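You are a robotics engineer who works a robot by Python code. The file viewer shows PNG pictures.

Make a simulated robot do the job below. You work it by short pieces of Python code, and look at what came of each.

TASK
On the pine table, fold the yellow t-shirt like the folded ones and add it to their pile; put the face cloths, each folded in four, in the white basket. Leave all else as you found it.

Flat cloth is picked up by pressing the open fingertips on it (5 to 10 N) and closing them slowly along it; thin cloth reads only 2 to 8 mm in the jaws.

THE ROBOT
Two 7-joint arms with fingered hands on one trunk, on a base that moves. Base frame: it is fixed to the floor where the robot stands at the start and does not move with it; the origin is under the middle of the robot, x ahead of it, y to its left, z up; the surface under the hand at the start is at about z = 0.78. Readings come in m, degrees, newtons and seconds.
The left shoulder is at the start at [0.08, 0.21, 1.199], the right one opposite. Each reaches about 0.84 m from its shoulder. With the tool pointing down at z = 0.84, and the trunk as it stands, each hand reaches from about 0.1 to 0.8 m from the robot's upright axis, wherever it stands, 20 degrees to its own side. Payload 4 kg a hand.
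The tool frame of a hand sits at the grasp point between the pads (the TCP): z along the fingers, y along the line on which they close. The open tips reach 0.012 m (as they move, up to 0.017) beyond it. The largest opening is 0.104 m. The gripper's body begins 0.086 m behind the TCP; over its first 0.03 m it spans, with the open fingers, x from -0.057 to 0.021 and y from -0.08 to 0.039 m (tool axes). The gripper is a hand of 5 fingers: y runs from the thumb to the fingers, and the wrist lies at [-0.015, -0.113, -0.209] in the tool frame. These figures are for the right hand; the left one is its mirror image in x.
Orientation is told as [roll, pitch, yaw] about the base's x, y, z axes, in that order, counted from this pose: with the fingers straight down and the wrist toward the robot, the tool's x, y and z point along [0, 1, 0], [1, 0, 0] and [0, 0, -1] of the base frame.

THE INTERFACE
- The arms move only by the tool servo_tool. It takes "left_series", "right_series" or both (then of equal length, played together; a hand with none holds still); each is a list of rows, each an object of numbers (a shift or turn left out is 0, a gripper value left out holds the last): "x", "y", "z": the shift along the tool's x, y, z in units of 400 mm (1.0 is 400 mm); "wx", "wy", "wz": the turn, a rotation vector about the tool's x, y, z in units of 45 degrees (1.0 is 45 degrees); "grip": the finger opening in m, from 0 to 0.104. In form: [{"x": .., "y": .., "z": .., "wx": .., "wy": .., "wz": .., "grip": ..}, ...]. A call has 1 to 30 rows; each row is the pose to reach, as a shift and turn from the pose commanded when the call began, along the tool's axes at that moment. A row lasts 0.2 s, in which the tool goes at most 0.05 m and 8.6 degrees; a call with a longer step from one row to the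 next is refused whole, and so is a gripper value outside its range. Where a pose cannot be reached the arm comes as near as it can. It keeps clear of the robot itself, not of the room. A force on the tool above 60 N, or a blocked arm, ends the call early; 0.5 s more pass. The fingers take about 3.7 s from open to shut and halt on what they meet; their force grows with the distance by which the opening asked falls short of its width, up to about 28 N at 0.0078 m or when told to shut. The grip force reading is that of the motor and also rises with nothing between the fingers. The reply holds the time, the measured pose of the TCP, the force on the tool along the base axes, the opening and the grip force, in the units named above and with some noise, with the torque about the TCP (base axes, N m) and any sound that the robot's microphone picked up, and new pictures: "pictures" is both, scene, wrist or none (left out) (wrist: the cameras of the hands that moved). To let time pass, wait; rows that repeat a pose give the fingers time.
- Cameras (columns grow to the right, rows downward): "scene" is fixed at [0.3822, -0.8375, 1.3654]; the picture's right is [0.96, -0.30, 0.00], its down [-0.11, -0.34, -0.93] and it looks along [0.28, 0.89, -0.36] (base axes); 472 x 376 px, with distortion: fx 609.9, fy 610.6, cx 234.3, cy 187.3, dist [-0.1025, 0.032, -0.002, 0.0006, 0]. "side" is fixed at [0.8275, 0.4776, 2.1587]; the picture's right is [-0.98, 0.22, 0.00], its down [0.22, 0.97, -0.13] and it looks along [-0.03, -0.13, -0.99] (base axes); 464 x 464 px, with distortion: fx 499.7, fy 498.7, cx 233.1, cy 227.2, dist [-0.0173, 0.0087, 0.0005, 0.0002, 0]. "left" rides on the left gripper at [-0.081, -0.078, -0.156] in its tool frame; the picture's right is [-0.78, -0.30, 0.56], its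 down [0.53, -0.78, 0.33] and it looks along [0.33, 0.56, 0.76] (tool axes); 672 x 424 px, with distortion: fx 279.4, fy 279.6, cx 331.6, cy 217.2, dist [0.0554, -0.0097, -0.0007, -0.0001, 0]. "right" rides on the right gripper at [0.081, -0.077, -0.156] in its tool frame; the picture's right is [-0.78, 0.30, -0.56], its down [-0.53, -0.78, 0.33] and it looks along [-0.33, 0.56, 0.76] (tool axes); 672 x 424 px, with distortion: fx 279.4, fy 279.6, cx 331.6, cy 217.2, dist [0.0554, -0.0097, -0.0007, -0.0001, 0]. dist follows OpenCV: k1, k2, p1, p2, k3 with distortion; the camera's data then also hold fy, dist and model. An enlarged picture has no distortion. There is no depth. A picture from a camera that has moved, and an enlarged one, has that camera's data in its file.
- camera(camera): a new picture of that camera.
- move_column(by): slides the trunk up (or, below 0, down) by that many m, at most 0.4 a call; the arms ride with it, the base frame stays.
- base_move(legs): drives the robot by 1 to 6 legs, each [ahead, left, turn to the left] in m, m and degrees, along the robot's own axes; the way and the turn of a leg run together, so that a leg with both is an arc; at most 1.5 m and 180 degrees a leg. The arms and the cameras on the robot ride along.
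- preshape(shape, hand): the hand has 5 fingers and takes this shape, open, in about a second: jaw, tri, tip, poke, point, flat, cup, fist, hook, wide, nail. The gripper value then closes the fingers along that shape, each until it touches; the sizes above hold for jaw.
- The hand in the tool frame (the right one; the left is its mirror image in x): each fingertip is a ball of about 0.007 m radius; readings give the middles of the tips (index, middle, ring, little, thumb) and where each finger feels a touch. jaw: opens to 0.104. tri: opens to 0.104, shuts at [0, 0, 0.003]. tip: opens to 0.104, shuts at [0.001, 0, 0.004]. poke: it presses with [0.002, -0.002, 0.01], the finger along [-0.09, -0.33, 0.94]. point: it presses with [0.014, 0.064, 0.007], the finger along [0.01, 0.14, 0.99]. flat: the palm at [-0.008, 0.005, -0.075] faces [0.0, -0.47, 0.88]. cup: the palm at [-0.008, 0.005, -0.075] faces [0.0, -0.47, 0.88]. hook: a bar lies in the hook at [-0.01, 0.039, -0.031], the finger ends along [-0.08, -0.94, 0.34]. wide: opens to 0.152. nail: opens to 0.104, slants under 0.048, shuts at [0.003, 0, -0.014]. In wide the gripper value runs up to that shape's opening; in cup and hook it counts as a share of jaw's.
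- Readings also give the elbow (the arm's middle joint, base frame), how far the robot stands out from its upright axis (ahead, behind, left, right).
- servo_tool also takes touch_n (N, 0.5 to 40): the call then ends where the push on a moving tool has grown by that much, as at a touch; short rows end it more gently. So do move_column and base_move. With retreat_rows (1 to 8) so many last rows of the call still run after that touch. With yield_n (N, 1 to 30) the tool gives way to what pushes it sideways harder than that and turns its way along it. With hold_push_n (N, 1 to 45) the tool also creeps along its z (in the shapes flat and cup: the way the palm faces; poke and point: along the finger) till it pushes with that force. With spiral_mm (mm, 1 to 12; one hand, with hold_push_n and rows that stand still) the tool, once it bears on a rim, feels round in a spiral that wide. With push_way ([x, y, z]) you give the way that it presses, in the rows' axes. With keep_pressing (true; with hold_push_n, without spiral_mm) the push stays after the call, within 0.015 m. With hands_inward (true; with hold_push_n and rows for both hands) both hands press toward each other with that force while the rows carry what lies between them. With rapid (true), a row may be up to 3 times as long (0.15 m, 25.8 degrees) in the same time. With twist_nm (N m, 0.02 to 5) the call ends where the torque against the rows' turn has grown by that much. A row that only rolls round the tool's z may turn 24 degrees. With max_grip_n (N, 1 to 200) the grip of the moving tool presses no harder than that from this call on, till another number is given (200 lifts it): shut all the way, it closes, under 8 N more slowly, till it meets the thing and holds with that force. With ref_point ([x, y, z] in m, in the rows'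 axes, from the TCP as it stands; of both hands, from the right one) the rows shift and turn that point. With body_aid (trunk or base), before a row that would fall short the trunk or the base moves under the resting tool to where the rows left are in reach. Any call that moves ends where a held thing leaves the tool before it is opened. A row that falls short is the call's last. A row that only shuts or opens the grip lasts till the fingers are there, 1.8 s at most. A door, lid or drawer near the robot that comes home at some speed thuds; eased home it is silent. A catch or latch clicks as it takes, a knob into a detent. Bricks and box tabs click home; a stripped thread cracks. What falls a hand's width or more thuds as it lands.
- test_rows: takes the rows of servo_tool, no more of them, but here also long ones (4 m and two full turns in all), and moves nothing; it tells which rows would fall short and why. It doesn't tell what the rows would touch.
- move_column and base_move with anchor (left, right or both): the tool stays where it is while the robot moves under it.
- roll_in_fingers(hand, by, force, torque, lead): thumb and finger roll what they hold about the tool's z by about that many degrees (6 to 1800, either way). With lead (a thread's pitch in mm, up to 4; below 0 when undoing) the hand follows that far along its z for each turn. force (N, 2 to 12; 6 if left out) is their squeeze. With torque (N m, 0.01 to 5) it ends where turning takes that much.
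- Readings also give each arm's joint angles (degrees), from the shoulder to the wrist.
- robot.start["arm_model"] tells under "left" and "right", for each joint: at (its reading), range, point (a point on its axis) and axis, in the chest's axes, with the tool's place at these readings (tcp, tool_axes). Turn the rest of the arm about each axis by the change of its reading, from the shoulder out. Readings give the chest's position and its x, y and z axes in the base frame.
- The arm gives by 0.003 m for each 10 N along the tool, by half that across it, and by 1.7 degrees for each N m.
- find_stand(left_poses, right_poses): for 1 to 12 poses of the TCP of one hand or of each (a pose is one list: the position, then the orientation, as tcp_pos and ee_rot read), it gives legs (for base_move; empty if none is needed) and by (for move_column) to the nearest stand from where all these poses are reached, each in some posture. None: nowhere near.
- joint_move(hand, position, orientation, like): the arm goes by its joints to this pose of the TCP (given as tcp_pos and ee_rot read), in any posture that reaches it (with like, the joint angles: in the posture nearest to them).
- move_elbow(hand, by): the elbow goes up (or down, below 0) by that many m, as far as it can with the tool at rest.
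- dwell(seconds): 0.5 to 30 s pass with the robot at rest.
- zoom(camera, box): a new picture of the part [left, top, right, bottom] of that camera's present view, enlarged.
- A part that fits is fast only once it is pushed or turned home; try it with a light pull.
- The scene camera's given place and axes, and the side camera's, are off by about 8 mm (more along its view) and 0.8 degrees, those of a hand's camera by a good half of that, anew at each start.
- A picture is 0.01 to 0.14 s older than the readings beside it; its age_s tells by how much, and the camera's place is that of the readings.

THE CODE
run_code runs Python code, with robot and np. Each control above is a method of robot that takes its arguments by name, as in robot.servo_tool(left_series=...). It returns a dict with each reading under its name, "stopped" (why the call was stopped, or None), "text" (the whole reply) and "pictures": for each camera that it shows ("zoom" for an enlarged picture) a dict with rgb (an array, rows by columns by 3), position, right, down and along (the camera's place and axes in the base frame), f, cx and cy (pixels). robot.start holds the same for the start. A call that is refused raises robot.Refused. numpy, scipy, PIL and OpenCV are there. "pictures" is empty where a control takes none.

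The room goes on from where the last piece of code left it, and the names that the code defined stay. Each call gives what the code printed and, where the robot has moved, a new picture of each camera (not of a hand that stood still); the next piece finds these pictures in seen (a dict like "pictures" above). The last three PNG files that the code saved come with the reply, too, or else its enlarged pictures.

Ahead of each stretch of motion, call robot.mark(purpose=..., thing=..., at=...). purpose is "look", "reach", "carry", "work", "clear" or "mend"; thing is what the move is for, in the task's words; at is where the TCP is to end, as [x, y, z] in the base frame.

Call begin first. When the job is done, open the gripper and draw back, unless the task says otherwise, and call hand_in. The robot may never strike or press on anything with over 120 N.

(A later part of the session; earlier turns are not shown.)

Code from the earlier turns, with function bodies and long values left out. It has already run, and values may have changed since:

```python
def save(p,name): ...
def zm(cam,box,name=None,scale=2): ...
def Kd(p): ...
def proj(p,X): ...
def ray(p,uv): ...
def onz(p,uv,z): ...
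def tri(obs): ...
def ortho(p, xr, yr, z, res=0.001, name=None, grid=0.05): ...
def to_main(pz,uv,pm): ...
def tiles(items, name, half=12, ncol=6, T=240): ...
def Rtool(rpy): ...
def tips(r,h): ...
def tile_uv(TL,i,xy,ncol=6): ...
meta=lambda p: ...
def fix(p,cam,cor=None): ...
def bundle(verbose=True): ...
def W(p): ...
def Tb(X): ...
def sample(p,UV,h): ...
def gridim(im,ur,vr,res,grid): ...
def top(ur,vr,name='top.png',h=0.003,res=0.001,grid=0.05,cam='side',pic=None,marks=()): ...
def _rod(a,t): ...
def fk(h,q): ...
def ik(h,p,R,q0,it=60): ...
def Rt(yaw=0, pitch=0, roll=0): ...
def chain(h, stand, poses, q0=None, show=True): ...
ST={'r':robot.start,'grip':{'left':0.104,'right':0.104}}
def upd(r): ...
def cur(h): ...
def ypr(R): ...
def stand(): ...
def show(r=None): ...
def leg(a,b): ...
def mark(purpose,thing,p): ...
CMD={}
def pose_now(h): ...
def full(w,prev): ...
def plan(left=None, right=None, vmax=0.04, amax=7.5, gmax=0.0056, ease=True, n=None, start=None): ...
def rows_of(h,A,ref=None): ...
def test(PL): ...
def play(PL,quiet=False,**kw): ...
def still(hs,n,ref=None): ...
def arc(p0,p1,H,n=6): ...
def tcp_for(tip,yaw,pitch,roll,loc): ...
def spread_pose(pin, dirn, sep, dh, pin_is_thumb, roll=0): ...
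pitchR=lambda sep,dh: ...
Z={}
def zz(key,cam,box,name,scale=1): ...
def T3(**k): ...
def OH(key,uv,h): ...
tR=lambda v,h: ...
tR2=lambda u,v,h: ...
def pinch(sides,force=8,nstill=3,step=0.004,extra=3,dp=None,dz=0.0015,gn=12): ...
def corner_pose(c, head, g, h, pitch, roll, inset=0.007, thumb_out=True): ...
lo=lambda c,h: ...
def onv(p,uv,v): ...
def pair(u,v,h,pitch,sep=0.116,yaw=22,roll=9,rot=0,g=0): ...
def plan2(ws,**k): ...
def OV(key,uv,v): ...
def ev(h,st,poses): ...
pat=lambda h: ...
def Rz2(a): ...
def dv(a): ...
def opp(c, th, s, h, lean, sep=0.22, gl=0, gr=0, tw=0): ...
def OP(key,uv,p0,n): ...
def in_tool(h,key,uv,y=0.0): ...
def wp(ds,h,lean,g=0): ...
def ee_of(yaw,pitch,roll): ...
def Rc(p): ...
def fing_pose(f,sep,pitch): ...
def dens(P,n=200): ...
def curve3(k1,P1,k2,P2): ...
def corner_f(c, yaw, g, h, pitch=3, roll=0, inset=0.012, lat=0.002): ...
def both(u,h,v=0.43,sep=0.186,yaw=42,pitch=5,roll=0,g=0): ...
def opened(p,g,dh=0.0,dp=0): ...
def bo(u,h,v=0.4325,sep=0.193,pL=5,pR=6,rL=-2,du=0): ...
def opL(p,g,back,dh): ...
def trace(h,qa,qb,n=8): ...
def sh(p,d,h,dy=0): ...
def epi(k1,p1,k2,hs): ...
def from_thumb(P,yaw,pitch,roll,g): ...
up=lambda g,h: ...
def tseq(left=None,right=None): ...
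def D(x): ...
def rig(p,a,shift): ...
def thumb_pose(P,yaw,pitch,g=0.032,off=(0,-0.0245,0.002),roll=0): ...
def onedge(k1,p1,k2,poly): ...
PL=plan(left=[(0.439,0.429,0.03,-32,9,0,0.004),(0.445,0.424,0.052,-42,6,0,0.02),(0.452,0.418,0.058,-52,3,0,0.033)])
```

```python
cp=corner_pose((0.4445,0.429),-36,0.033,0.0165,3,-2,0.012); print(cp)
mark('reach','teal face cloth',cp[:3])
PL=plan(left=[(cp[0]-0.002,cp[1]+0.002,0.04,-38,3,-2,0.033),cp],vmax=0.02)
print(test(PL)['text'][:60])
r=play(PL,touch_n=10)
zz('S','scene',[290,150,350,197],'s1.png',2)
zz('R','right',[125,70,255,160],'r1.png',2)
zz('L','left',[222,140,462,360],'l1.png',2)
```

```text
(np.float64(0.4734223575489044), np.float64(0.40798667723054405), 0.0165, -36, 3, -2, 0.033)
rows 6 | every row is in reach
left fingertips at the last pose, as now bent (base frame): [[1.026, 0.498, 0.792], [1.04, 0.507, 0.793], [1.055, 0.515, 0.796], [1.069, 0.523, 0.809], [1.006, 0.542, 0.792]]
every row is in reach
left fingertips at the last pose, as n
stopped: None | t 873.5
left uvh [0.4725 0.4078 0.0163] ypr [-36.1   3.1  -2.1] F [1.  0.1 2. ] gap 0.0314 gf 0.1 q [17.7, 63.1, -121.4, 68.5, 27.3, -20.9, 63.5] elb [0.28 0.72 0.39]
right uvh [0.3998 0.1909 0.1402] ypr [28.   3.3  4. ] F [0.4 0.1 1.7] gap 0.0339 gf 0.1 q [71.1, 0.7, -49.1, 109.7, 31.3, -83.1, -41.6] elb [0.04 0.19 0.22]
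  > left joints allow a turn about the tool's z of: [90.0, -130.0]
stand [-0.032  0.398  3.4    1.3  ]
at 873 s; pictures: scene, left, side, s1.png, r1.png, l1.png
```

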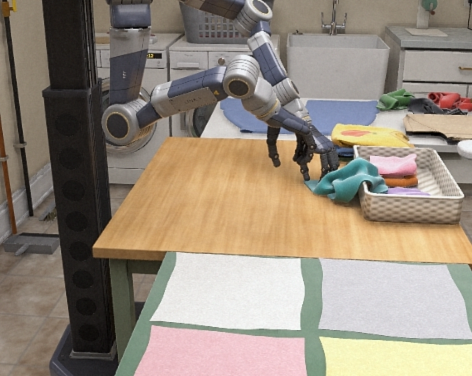

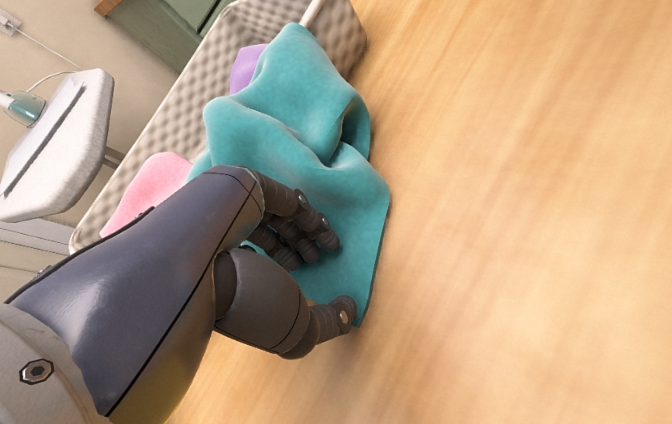

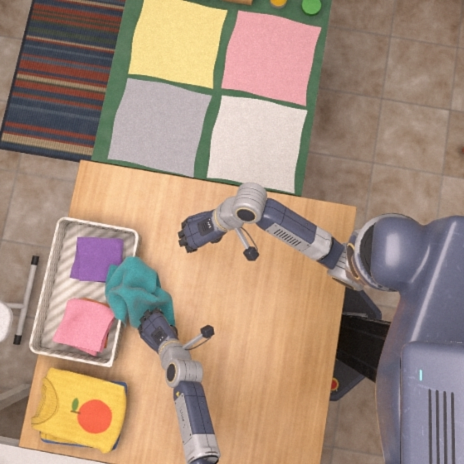

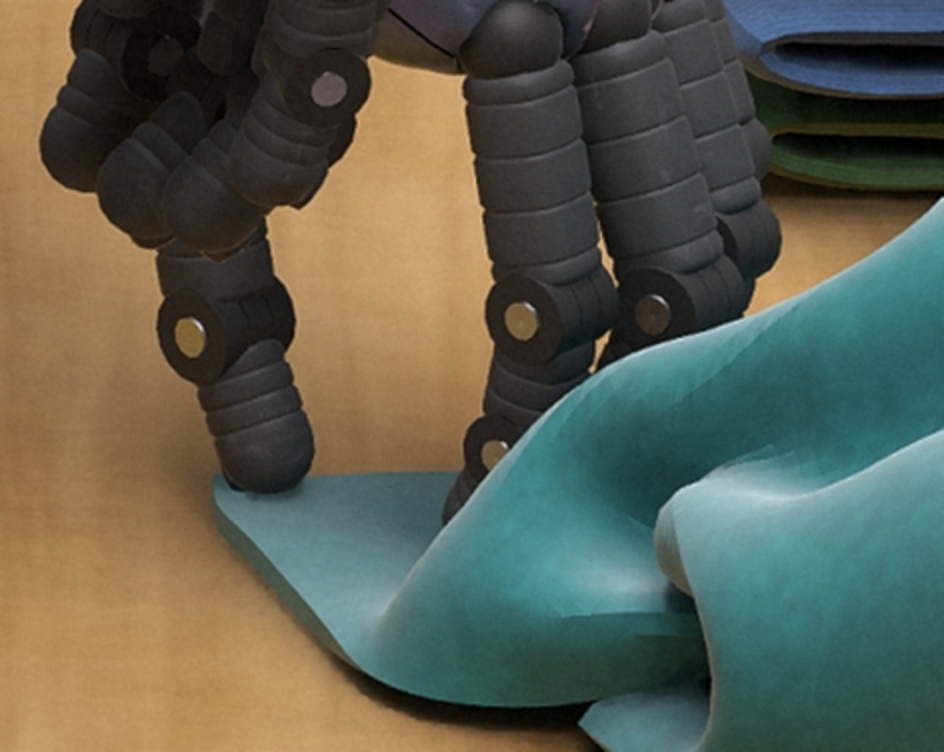

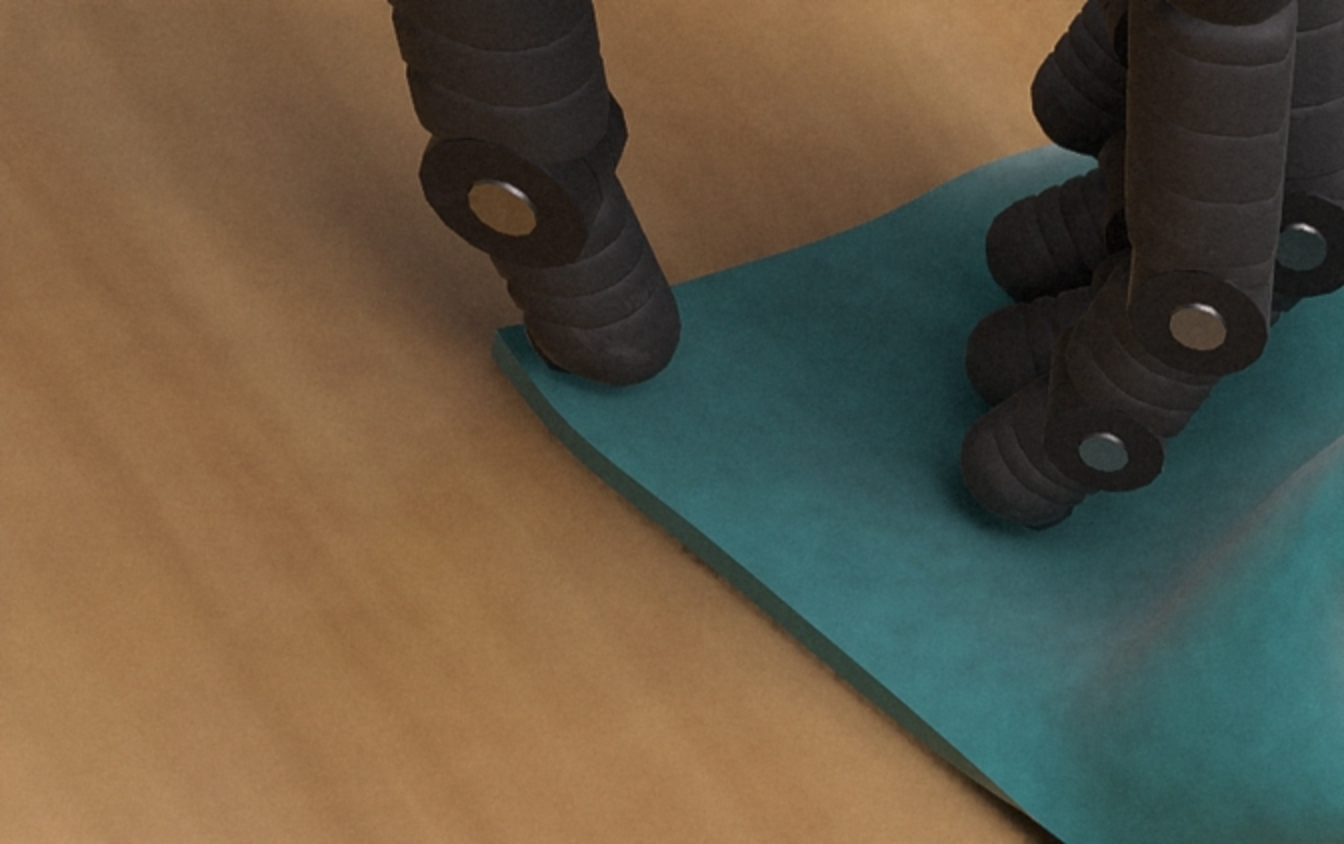

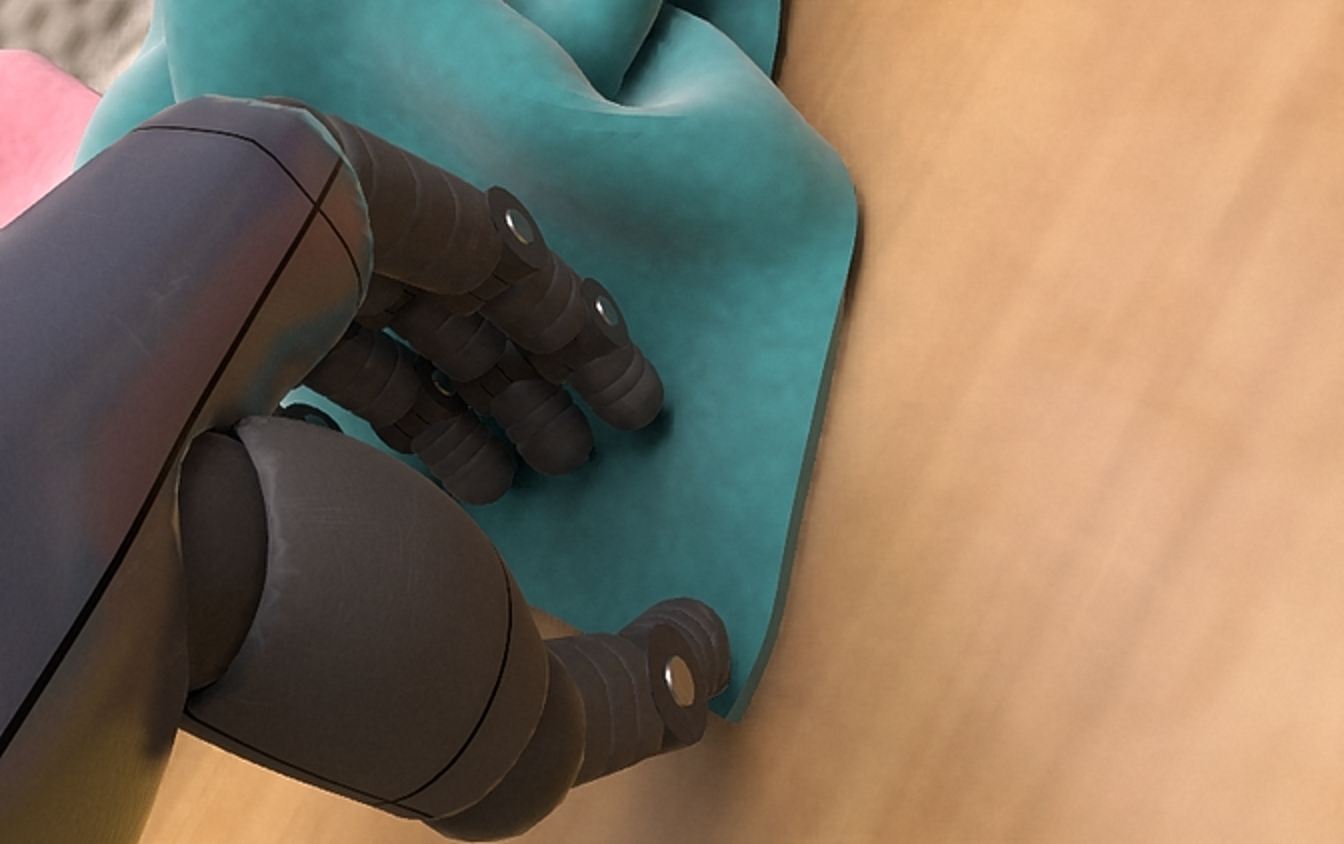

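```python
r=pinch({'left':1},force=8,dp={'left':2})
CMD.pop('left',None); ST['grip']['left']=0.0
p=pose_now('left'); print(p.round(4))
mark('mend','teal face cloth',(p[0]-0.015,p[1]+0.012,0.06))
r=play(plan(left=[(p[0]-0.003,p[1]+0.002,0.032,None,None,None,0),(p[0]-0.015,p[1]+0.012,0.06,-36,5,0,0)],vmax=0.02))
zz('S','scene',[290,135,400,215],'s1.png',2)
zz('R','right',[90,30,370,230],'r1.png',2)
zz('L','left',[222,140,462,360],'l1.png',2)
```

```text
stopped: None | t 877.0
left uvh [0.4849 0.3988 0.0127] ypr [-36.    5.3  -1.9] F [-0.3  2.4  7.6] gap 0.0099 gf 11.9 q [16.5, 60.5, -118.5, 64.9, 24.3, -19.4, 63.1] elb [0.28 0.72 0.38]
right uvh [0.3996 0.1907 0.1403] ypr [28.   3.3  4. ] F [1.4 0.  1.6] gap 0.0339 gf 0.1 q [71.1, 0.8, -49.2, 109.6, 31.3, -83.1, -41.6] elb [0.04 0.19 0.22]
  > left_mean force: [1.06, 1.7, 7.52]
  > right_mean force: [1.33, -0.47, 1.64]
  > left joints allow a turn about the tool's z of: [80.0, -120.0]
stand [-0.031  0.398  3.4    1.3  ]
[ 4.849e-01  3.988e-01  1.270e-02 -3.600e+01  5.300e+00 -1.900e+00
  0.000e+00]
stopped: None | t 879.0
left uvh [0.4706 0.4104 0.0559] ypr [-36.1   4.9   0. ] F [0.8 0.8 0.9] gap 0.0062 gf 11.9 q [22.0, 65.5, -118.7, 77.6, 24.8, -27.7, 62.6] elb [0.28 0.74 0.4 ]
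right uvh [0.4    0.1908 0.1402] ypr [28.   3.3  4. ] F [0.9 1.2 2.8] gap 0.0339 gf 0.0 q [71.1, 0.7, -49.1, 109.7, 31.3, -83.2, -41.6] elb [0.04 0.19 0.22]
  > left joints allow a turn about the tool's z of: [30.0, -150.0]
stand [-0.032  0.398  3.4    1.3  ]
at 879 s; pictures: scene, left, side, s1.png, r1.png, l1.png
```

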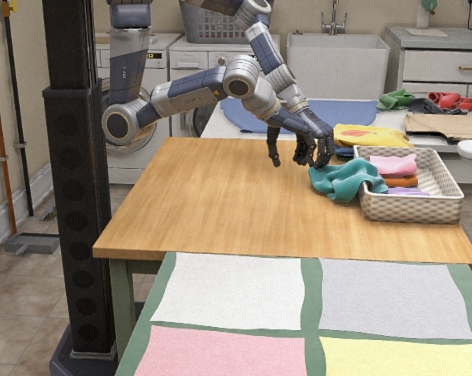

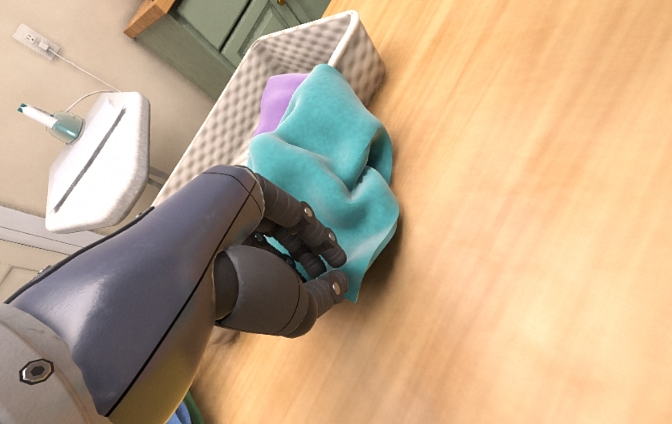

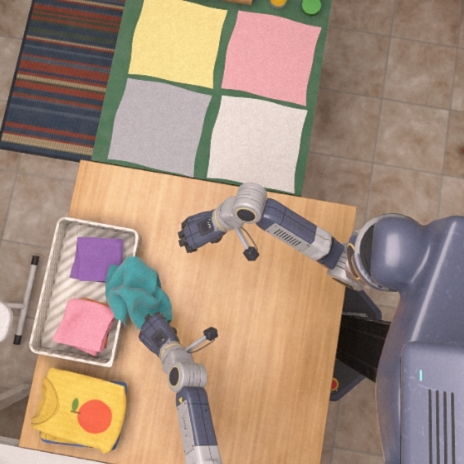

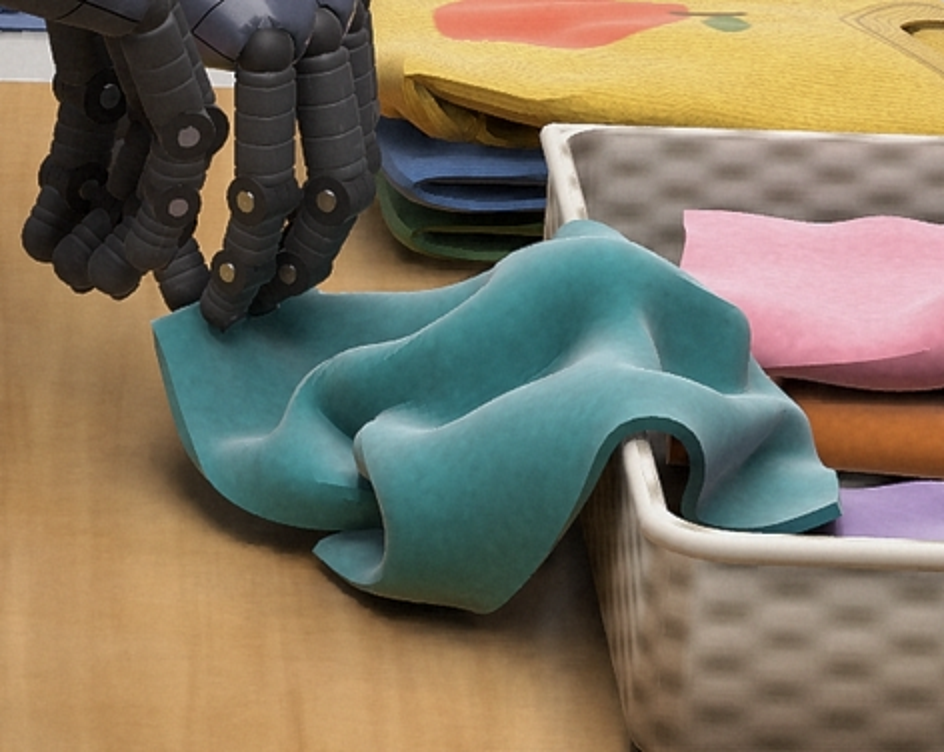

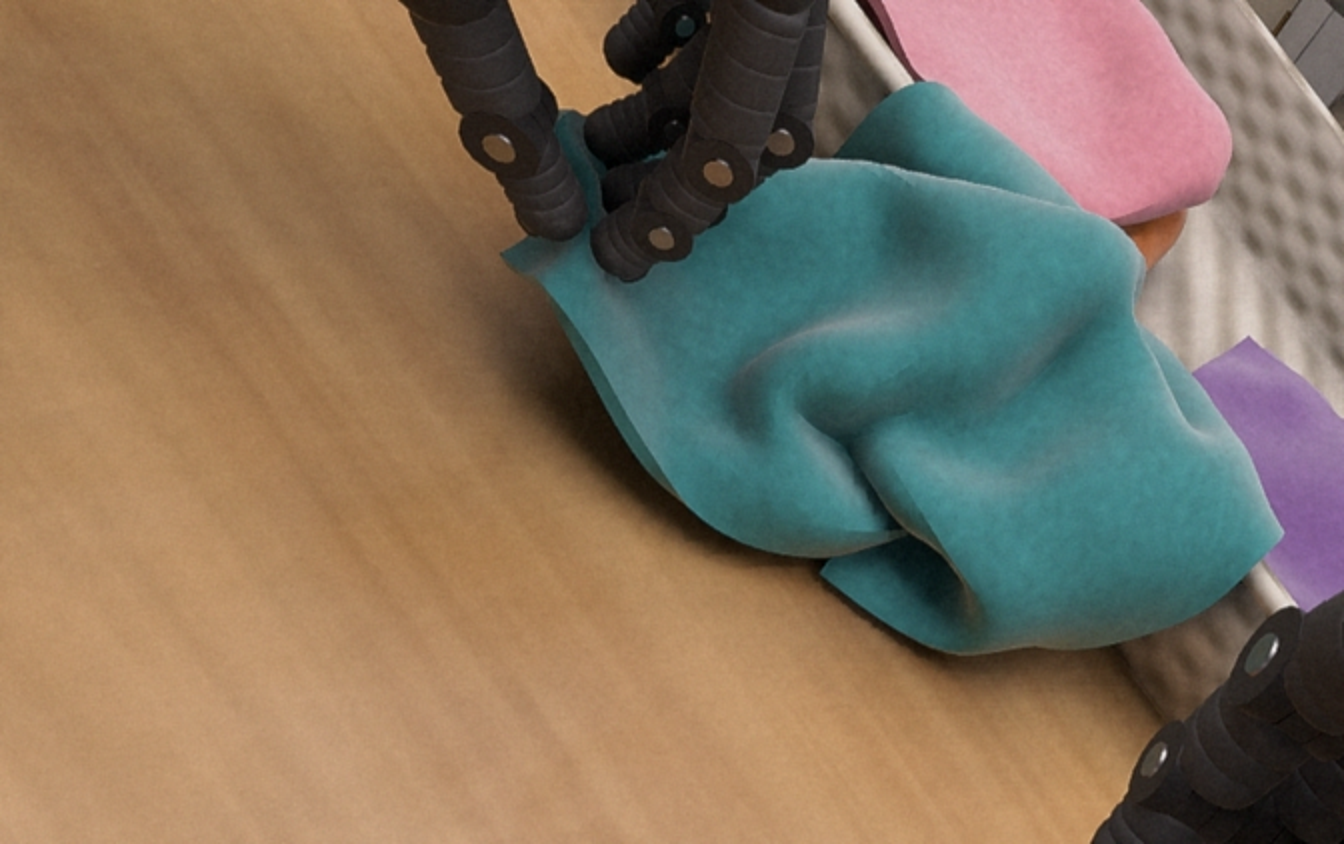

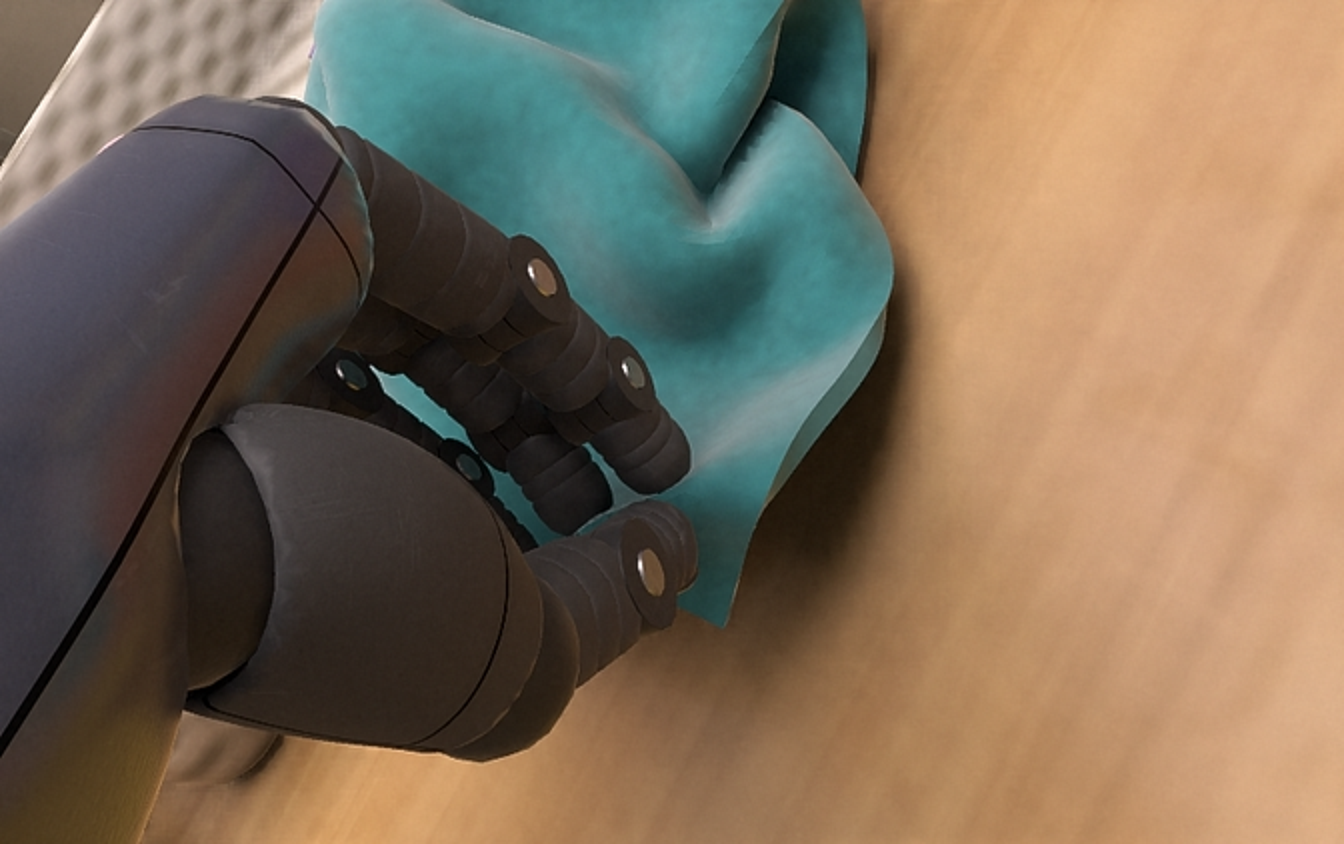

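```python
mark('mend','teal face cloth',(0.365,0.49,0.07))
PL=plan(left=[(0.42,0.44,0.075,-36,5,0,0),(0.365,0.49,0.07,-38,5,0,0)],vmax=0.022)
print(test(PL)['text'][:60])
r=play(PL)
zz('S','scene',[270,135,410,225],'s1.png',2)
zz('R','right',[30,30,370,260],'r1.png',2)
top((0.30,0.78),(0.16,0.60),'t.png',res=0.0006,grid=0.02,h=0.01)
```

```text
rows 9 | every row is in reach
left fingertips at the last pose, as now bent (base frame): [[0.948, 0.628, 0.847], [0.965, 0.636, 0.848], [0.976, 0.648, 0.851], [0.99, 0.655, 0.864], [0.945, 0.644, 0.849]]
every row is in reach
left fingertips at the last pose, as n
stopped: None | t 881.0
left uvh [0.3642 0.4902 0.0704] ypr [-37.6   4.8  -0.4] F [ 1.4  0.5 -0.6] gap 0.0064 gf 11.7 q [49.3, 65.2, -130.9, 102.7, 8.4, -30.9, 64.3] elb [0.19 0.84 0.41]
right uvh [0.3999 0.1913 0.1402] ypr [28.   3.2  4. ] F [0.7 1.2 2.8] gap 0.0339 gf 0.0 q [71.0, 0.9, -49.2, 109.7, 31.4, -83.2, -41.4] elb [0.04 0.19 0.22]
  > left joints allow a turn about the tool's z of: [310.0, -120.0]
stand [-0.032  0.398  3.4    1.299]
at 881 s; pictures: scene, left, side, s1.png, r1.png, t.png
```

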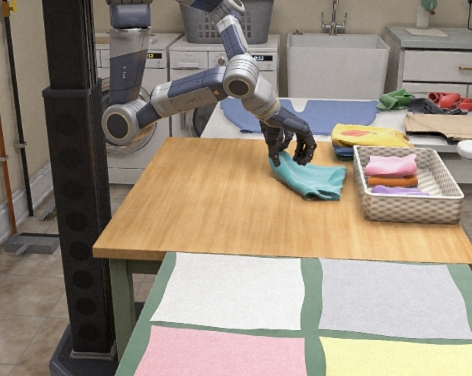

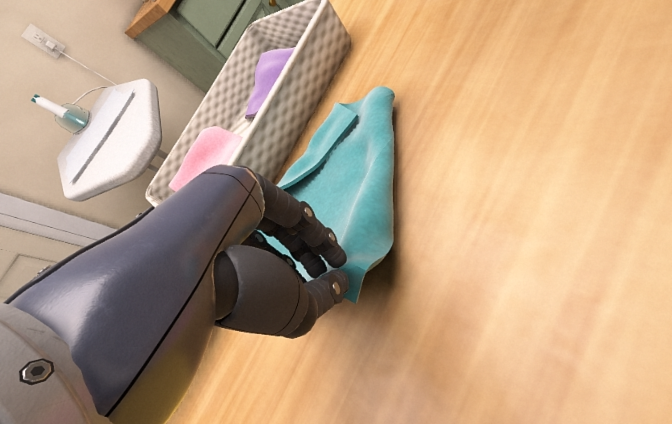

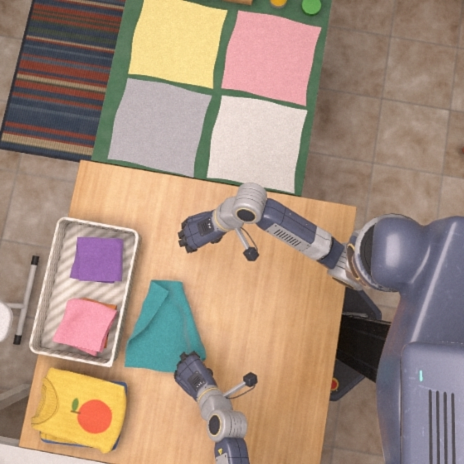

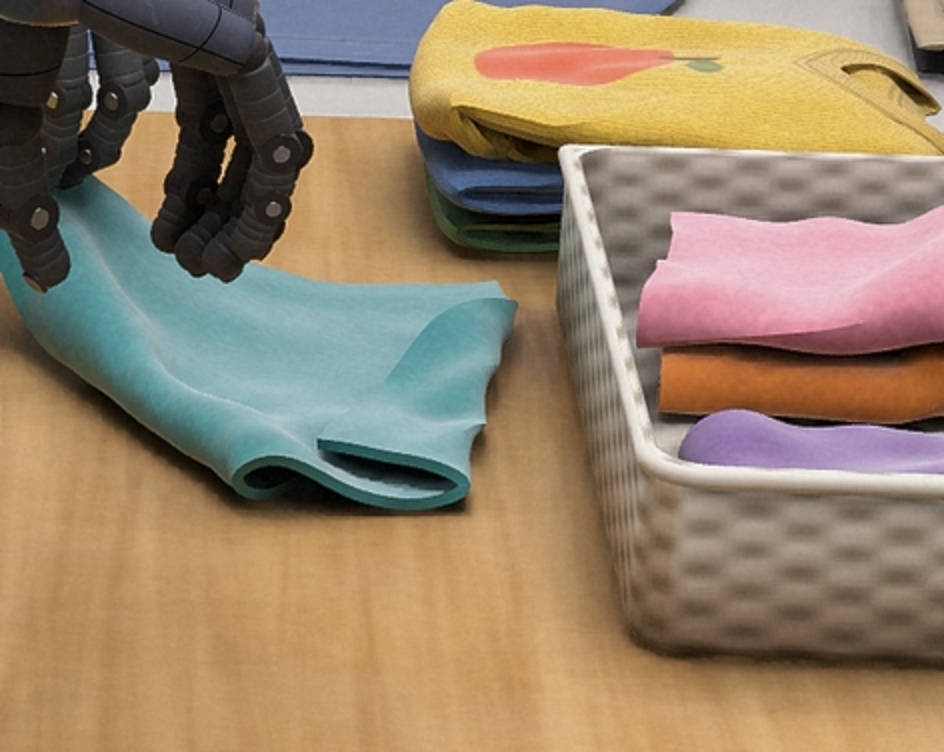

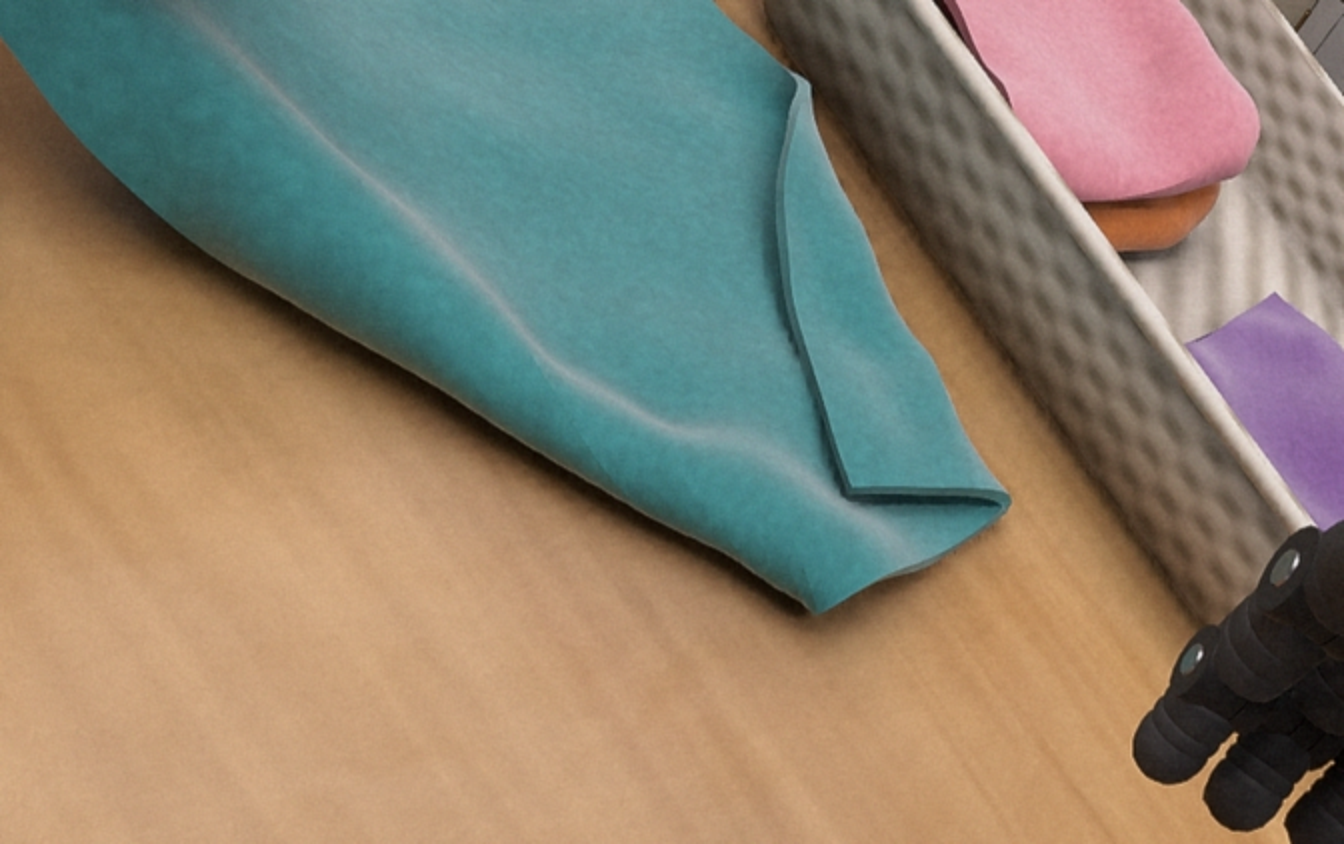

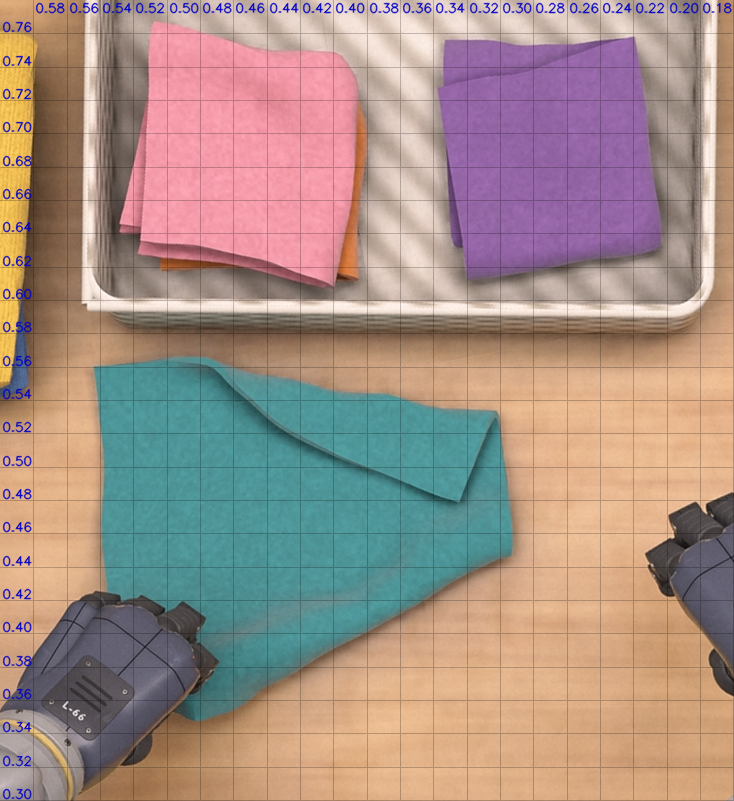

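```python
mark('mend','teal face cloth',(0.385,0.48,0.21))
PL=plan(left=[(0.375,0.485,0.14,-38,5,0,0),(0.385,0.48,0.21,-40,5,0,0)],vmax=0.025)
print(test(PL)['text'][:60])
r=play(PL)
zz('S','scene',[250,100,390,220],'s1.png',2)
zz('R','right',[0,0,400,270],'r1.png',2)
top((0.26,0.62),(0.20,0.62),'t.png',res=0.0006,grid=0.02,h=0.01)
```

```text
rows 8 | every row is in reach
left fingertips at the last pose, as now bent (base frame): [[0.962, 0.61, 0.987], [0.979, 0.618, 0.988], [0.99, 0.631, 0.991], [1.005, 0.637, 1.004], [0.959, 0.627, 0.989]]
every row is in reach
left fingertips at the last pose, as n
stopped: None | t 883.1
left uvh [0.384  0.4795 0.2101] ypr [-40.4   5.1   0.5] F [2.7 0.5 1. ] gap 0.0064 gf 12.1 q [42.3, 93.3, -119.8, 116.7, 35.4, -32.6, 63.7] elb [0.23 0.84 0.55]
right uvh [0.3999 0.1912 0.1403] ypr [28.   3.3  4. ] F [2.6 1.8 3.2] gap 0.0339 gf 0.1 q [71.1, 0.8, -49.2, 109.7, 31.4, -83.2, -41.4] elb [0.04 0.19 0.22]
  > left joints allow a turn about the tool's z of: [10.0, -130.0]
stand [-0.032  0.398  3.4    1.299]
at 883 s; pictures: scene, left, side, s1.png, r1.png, t.png
```

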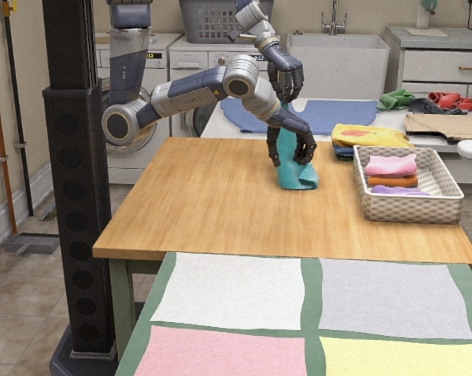

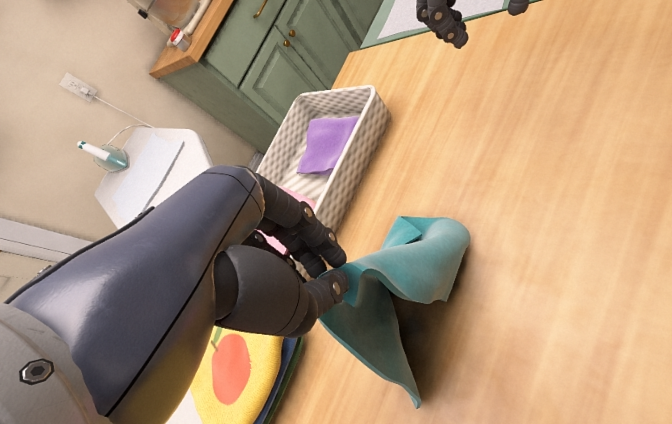

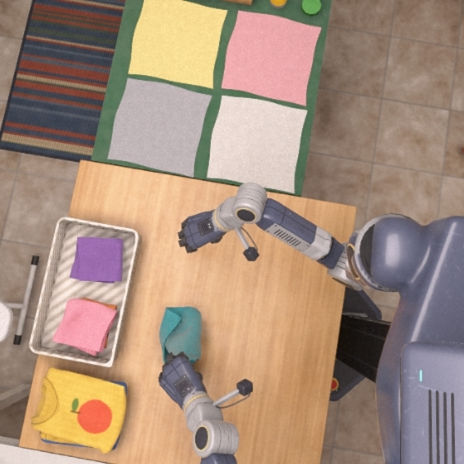

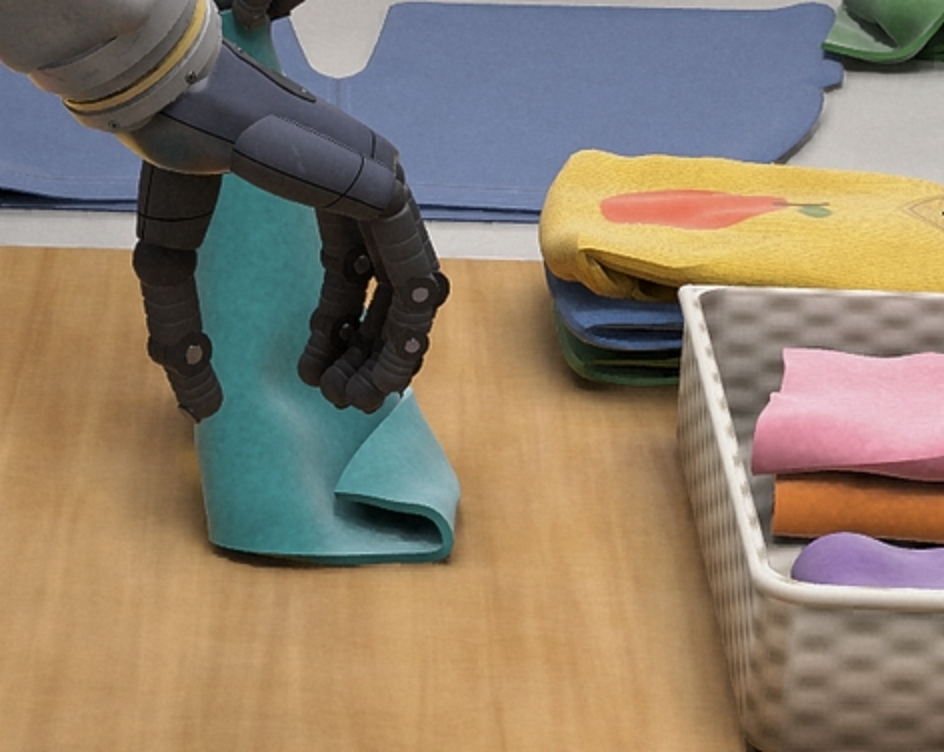

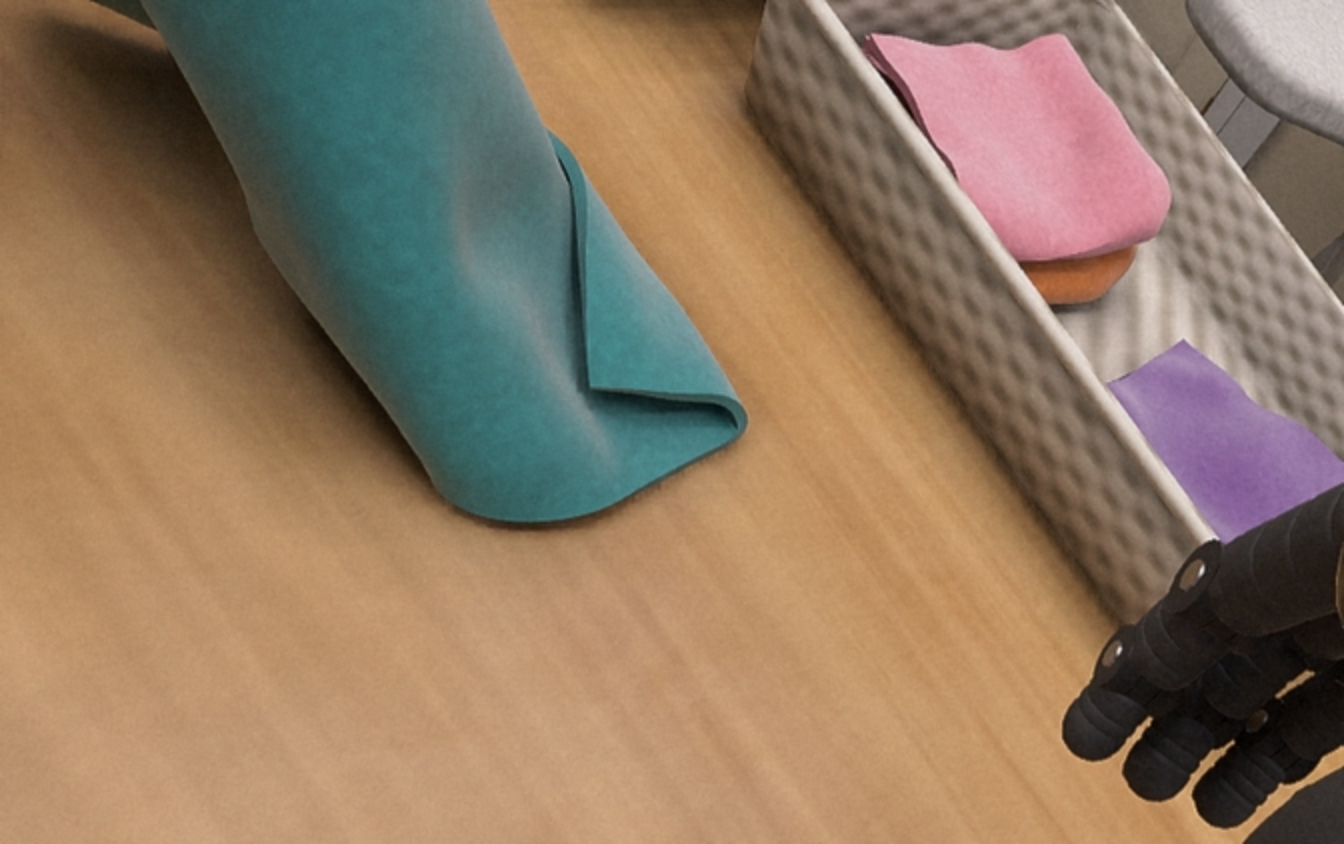

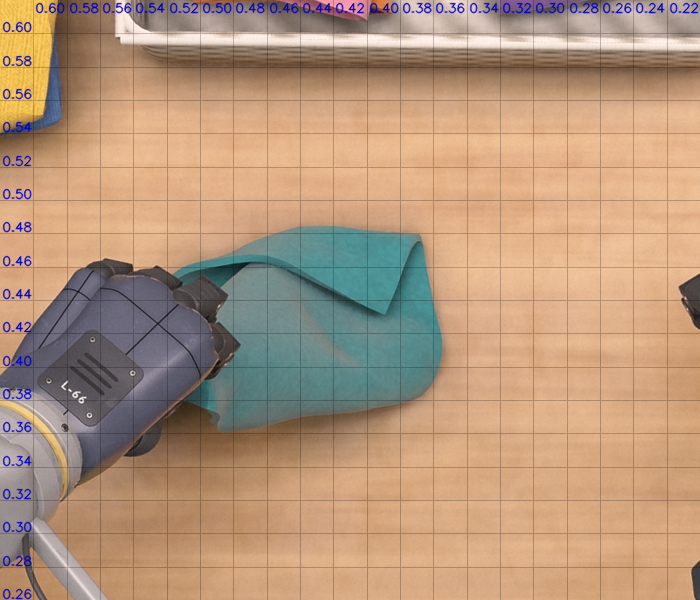

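```python
zz('L','left',[290,190,520,424],'l1.png',2)
Z['Lf']=(fix(seen['left'],'left'),1)
for uv in [(446,300),(418,407),(468,232),(456,220),(400,217),(456,270),(420,302)]:
    print(uv,OH('Lf',uv,0.004).round(3))
```

```text
(446, 300) [0.379 0.454 0.004]
(418, 407) [0.367 0.57  0.004]
(468, 232) [0.384 0.367 0.004]
(456, 220) [0.403 0.355 0.004]
(400, 217) [0.479 0.369 0.004]
(456, 270) [0.38  0.416 0.004]
(420, 302) [0.406 0.469 0.004]
at 883 s; pictures: l1.png
```

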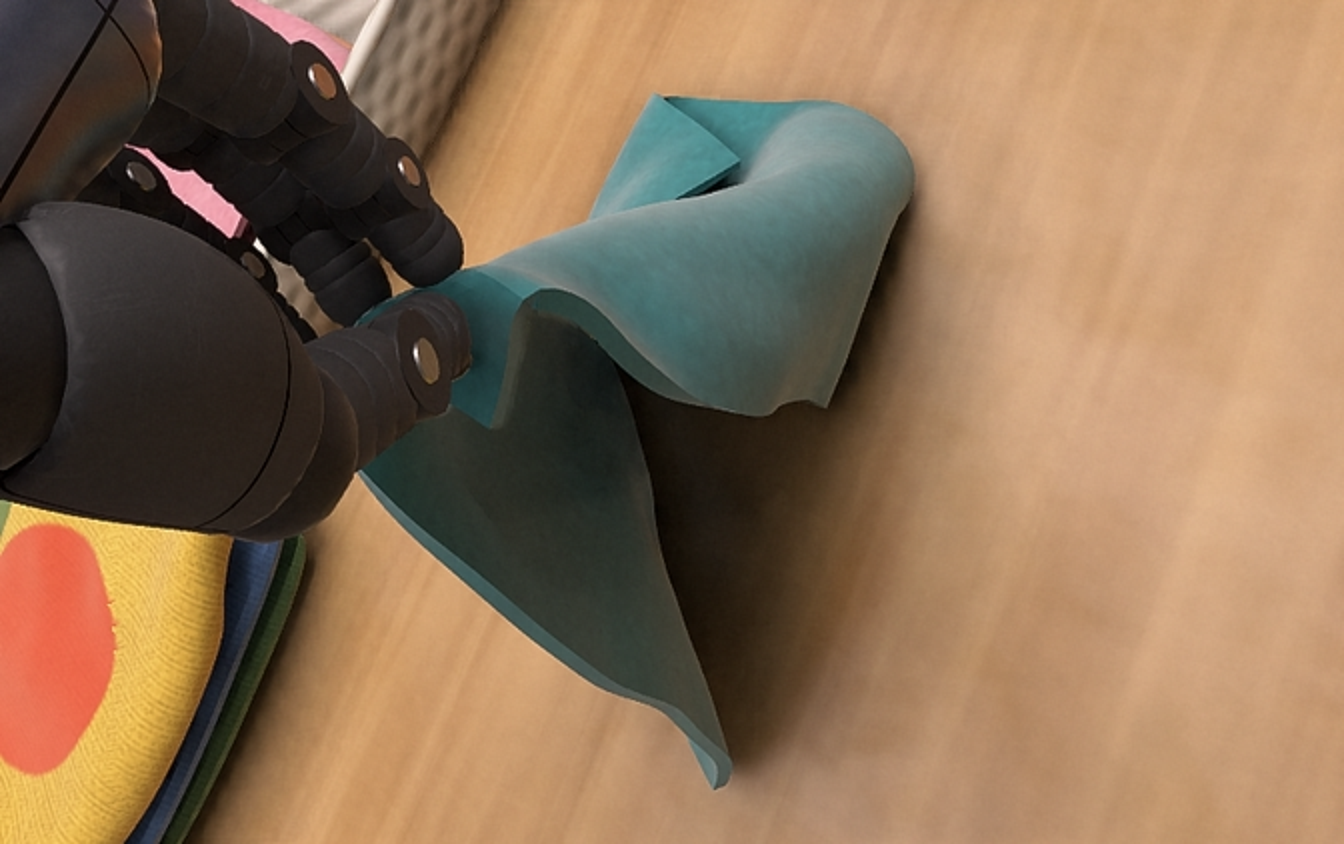

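```python
for tgt in [(0.43,0.43,0.335,-20,5,0,0),(0.45,0.43,0.335,-10,8,0,0),(0.45,0.45,0.335,0,8,0,0)]:
    PL=plan(left=[(0.40,0.46,0.28,-34,5,0,0),tgt],vmax=0.025)
    print(tgt,test(PL)['text'][:300])
```

```text
rows 8 | every row is in reach
left fingertips at the last pose, as now bent (base frame): [[0.991, 0.547, 1.112], [1.003, 0.56, 1.113], [1.01, 0.576, 1.115], [1.021, 0.587, 1.128], [0.982, 0.562, 1.113]]
(0.43, 0.43, 0.335, -20, 5, 0, 0) every row is in reach
left fingertips at the last pose, as now bent (base frame): [[0.991, 0.547, 1.112], [1.003, 0.56, 1.113], [1.01, 0.576, 1.115], [1.021, 0.587, 1.128], [0.982, 0.562, 1.113]]
rows 9 | every row is in reach
left fingertips at the last pose, as now bent (base frame): [[1.011, 0.54, 1.112], [1.022, 0.555, 1.113], [1.025, 0.572, 1.115], [1.034, 0.585, 1.129], [1.0, 0.553, 1.113]]
(0.45, 0.43, 0.335, -10, 8, 0, 0) every row is in reach
left fingertips at the last pose, as now bent (base frame): [[1.011, 0.54, 1.112], [1.022, 0.555, 1.113], [1.025, 0.572, 1.115], [1.034, 0.585, 1.129], [1.0, 0.553, 1.113]]
rows 10 | every row is in reach
left fingertips at the last pose, as now bent (base frame): [[1.021, 0.559, 1.112], [1.028, 0.576, 1.113], [1.029, 0.593, 1.116], [1.035, 0.608, 1.129], [1.008, 0.57, 1.113]]
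(0.45, 0.45, 0.335, 0, 8, 0, 0) every row is in reach
left fingertips at the last pose, as now bent (base frame): [[1.021, 0.559, 1.112], [1.028, 0.576, 1.113], [1.029, 0.593, 1.116], [1.035, 0.608, 1.129], [1.008, 0.57, 1.113]]
at 883 s; pictures: scene, side
```

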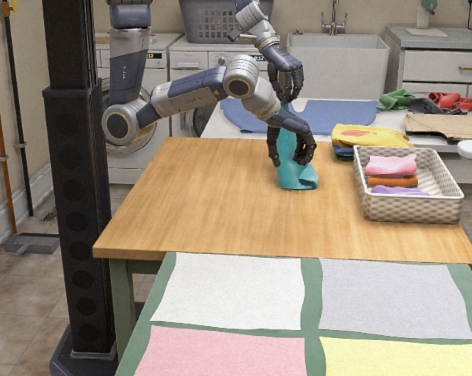

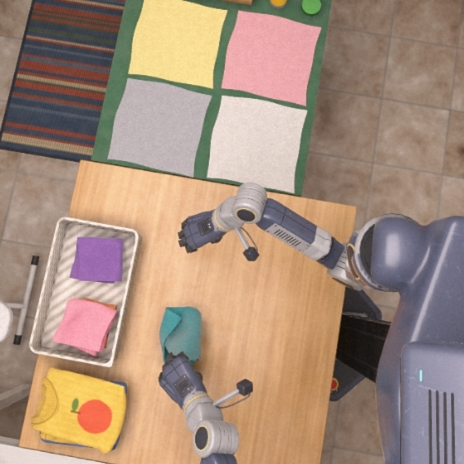

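```python
mark('mend','teal face cloth',(0.45,0.44,0.345))
PL=plan(left=[(0.405,0.46,0.285,-32,5,0,0),(0.45,0.44,0.345,-8,8,0,0)],vmax=0.025,amax=6)
t=test(PL)['text']; assert 'every row' in t
r=play(PL)
zz('S','scene',[240,40,400,220],'s1.png',2)
zz('L','left',[230,150,520,424],'l1.png',2)
zz('R','right',[0,0,400,270],'r1.png',2)
```

```text
rows 10 | every row is in reach
left fingertips at the last pose, as now bent (base frame): [[1.015, 0.549, 1.122], [1.025, 0.565, 1.123], [1.028, 0.582, 1.125], [1.036, 0.595, 1.139], [1.004, 0.562, 1.123]]
stopped: None | t 885.8
left uvh [0.4513 0.4403 0.3454] ypr [-8.1  8.1 -0.1] F [-0.3  2.4 -0.8] gap 0.0064 gf 11.7 q [25.4, 108.7, -99.2, 110.9, 57.5, -65.9, 87.4] elb [0.27 0.76 0.62]
right uvh [0.4    0.1908 0.1402] ypr [28.   3.3  4. ] F [2.5 2.4 3.4] gap 0.0339 gf 0.0 q [71.1, 0.8, -49.2, 109.7, 31.3, -83.2, -41.5] elb [0.04 0.19 0.22]
  > left joints allow a turn about the tool's z of: [0.0, -120.0]
stand [-0.032  0.398  3.4    1.3  ]
at 887 s; pictures: scene, left, side, s1.png, l1.png, r1.png
```

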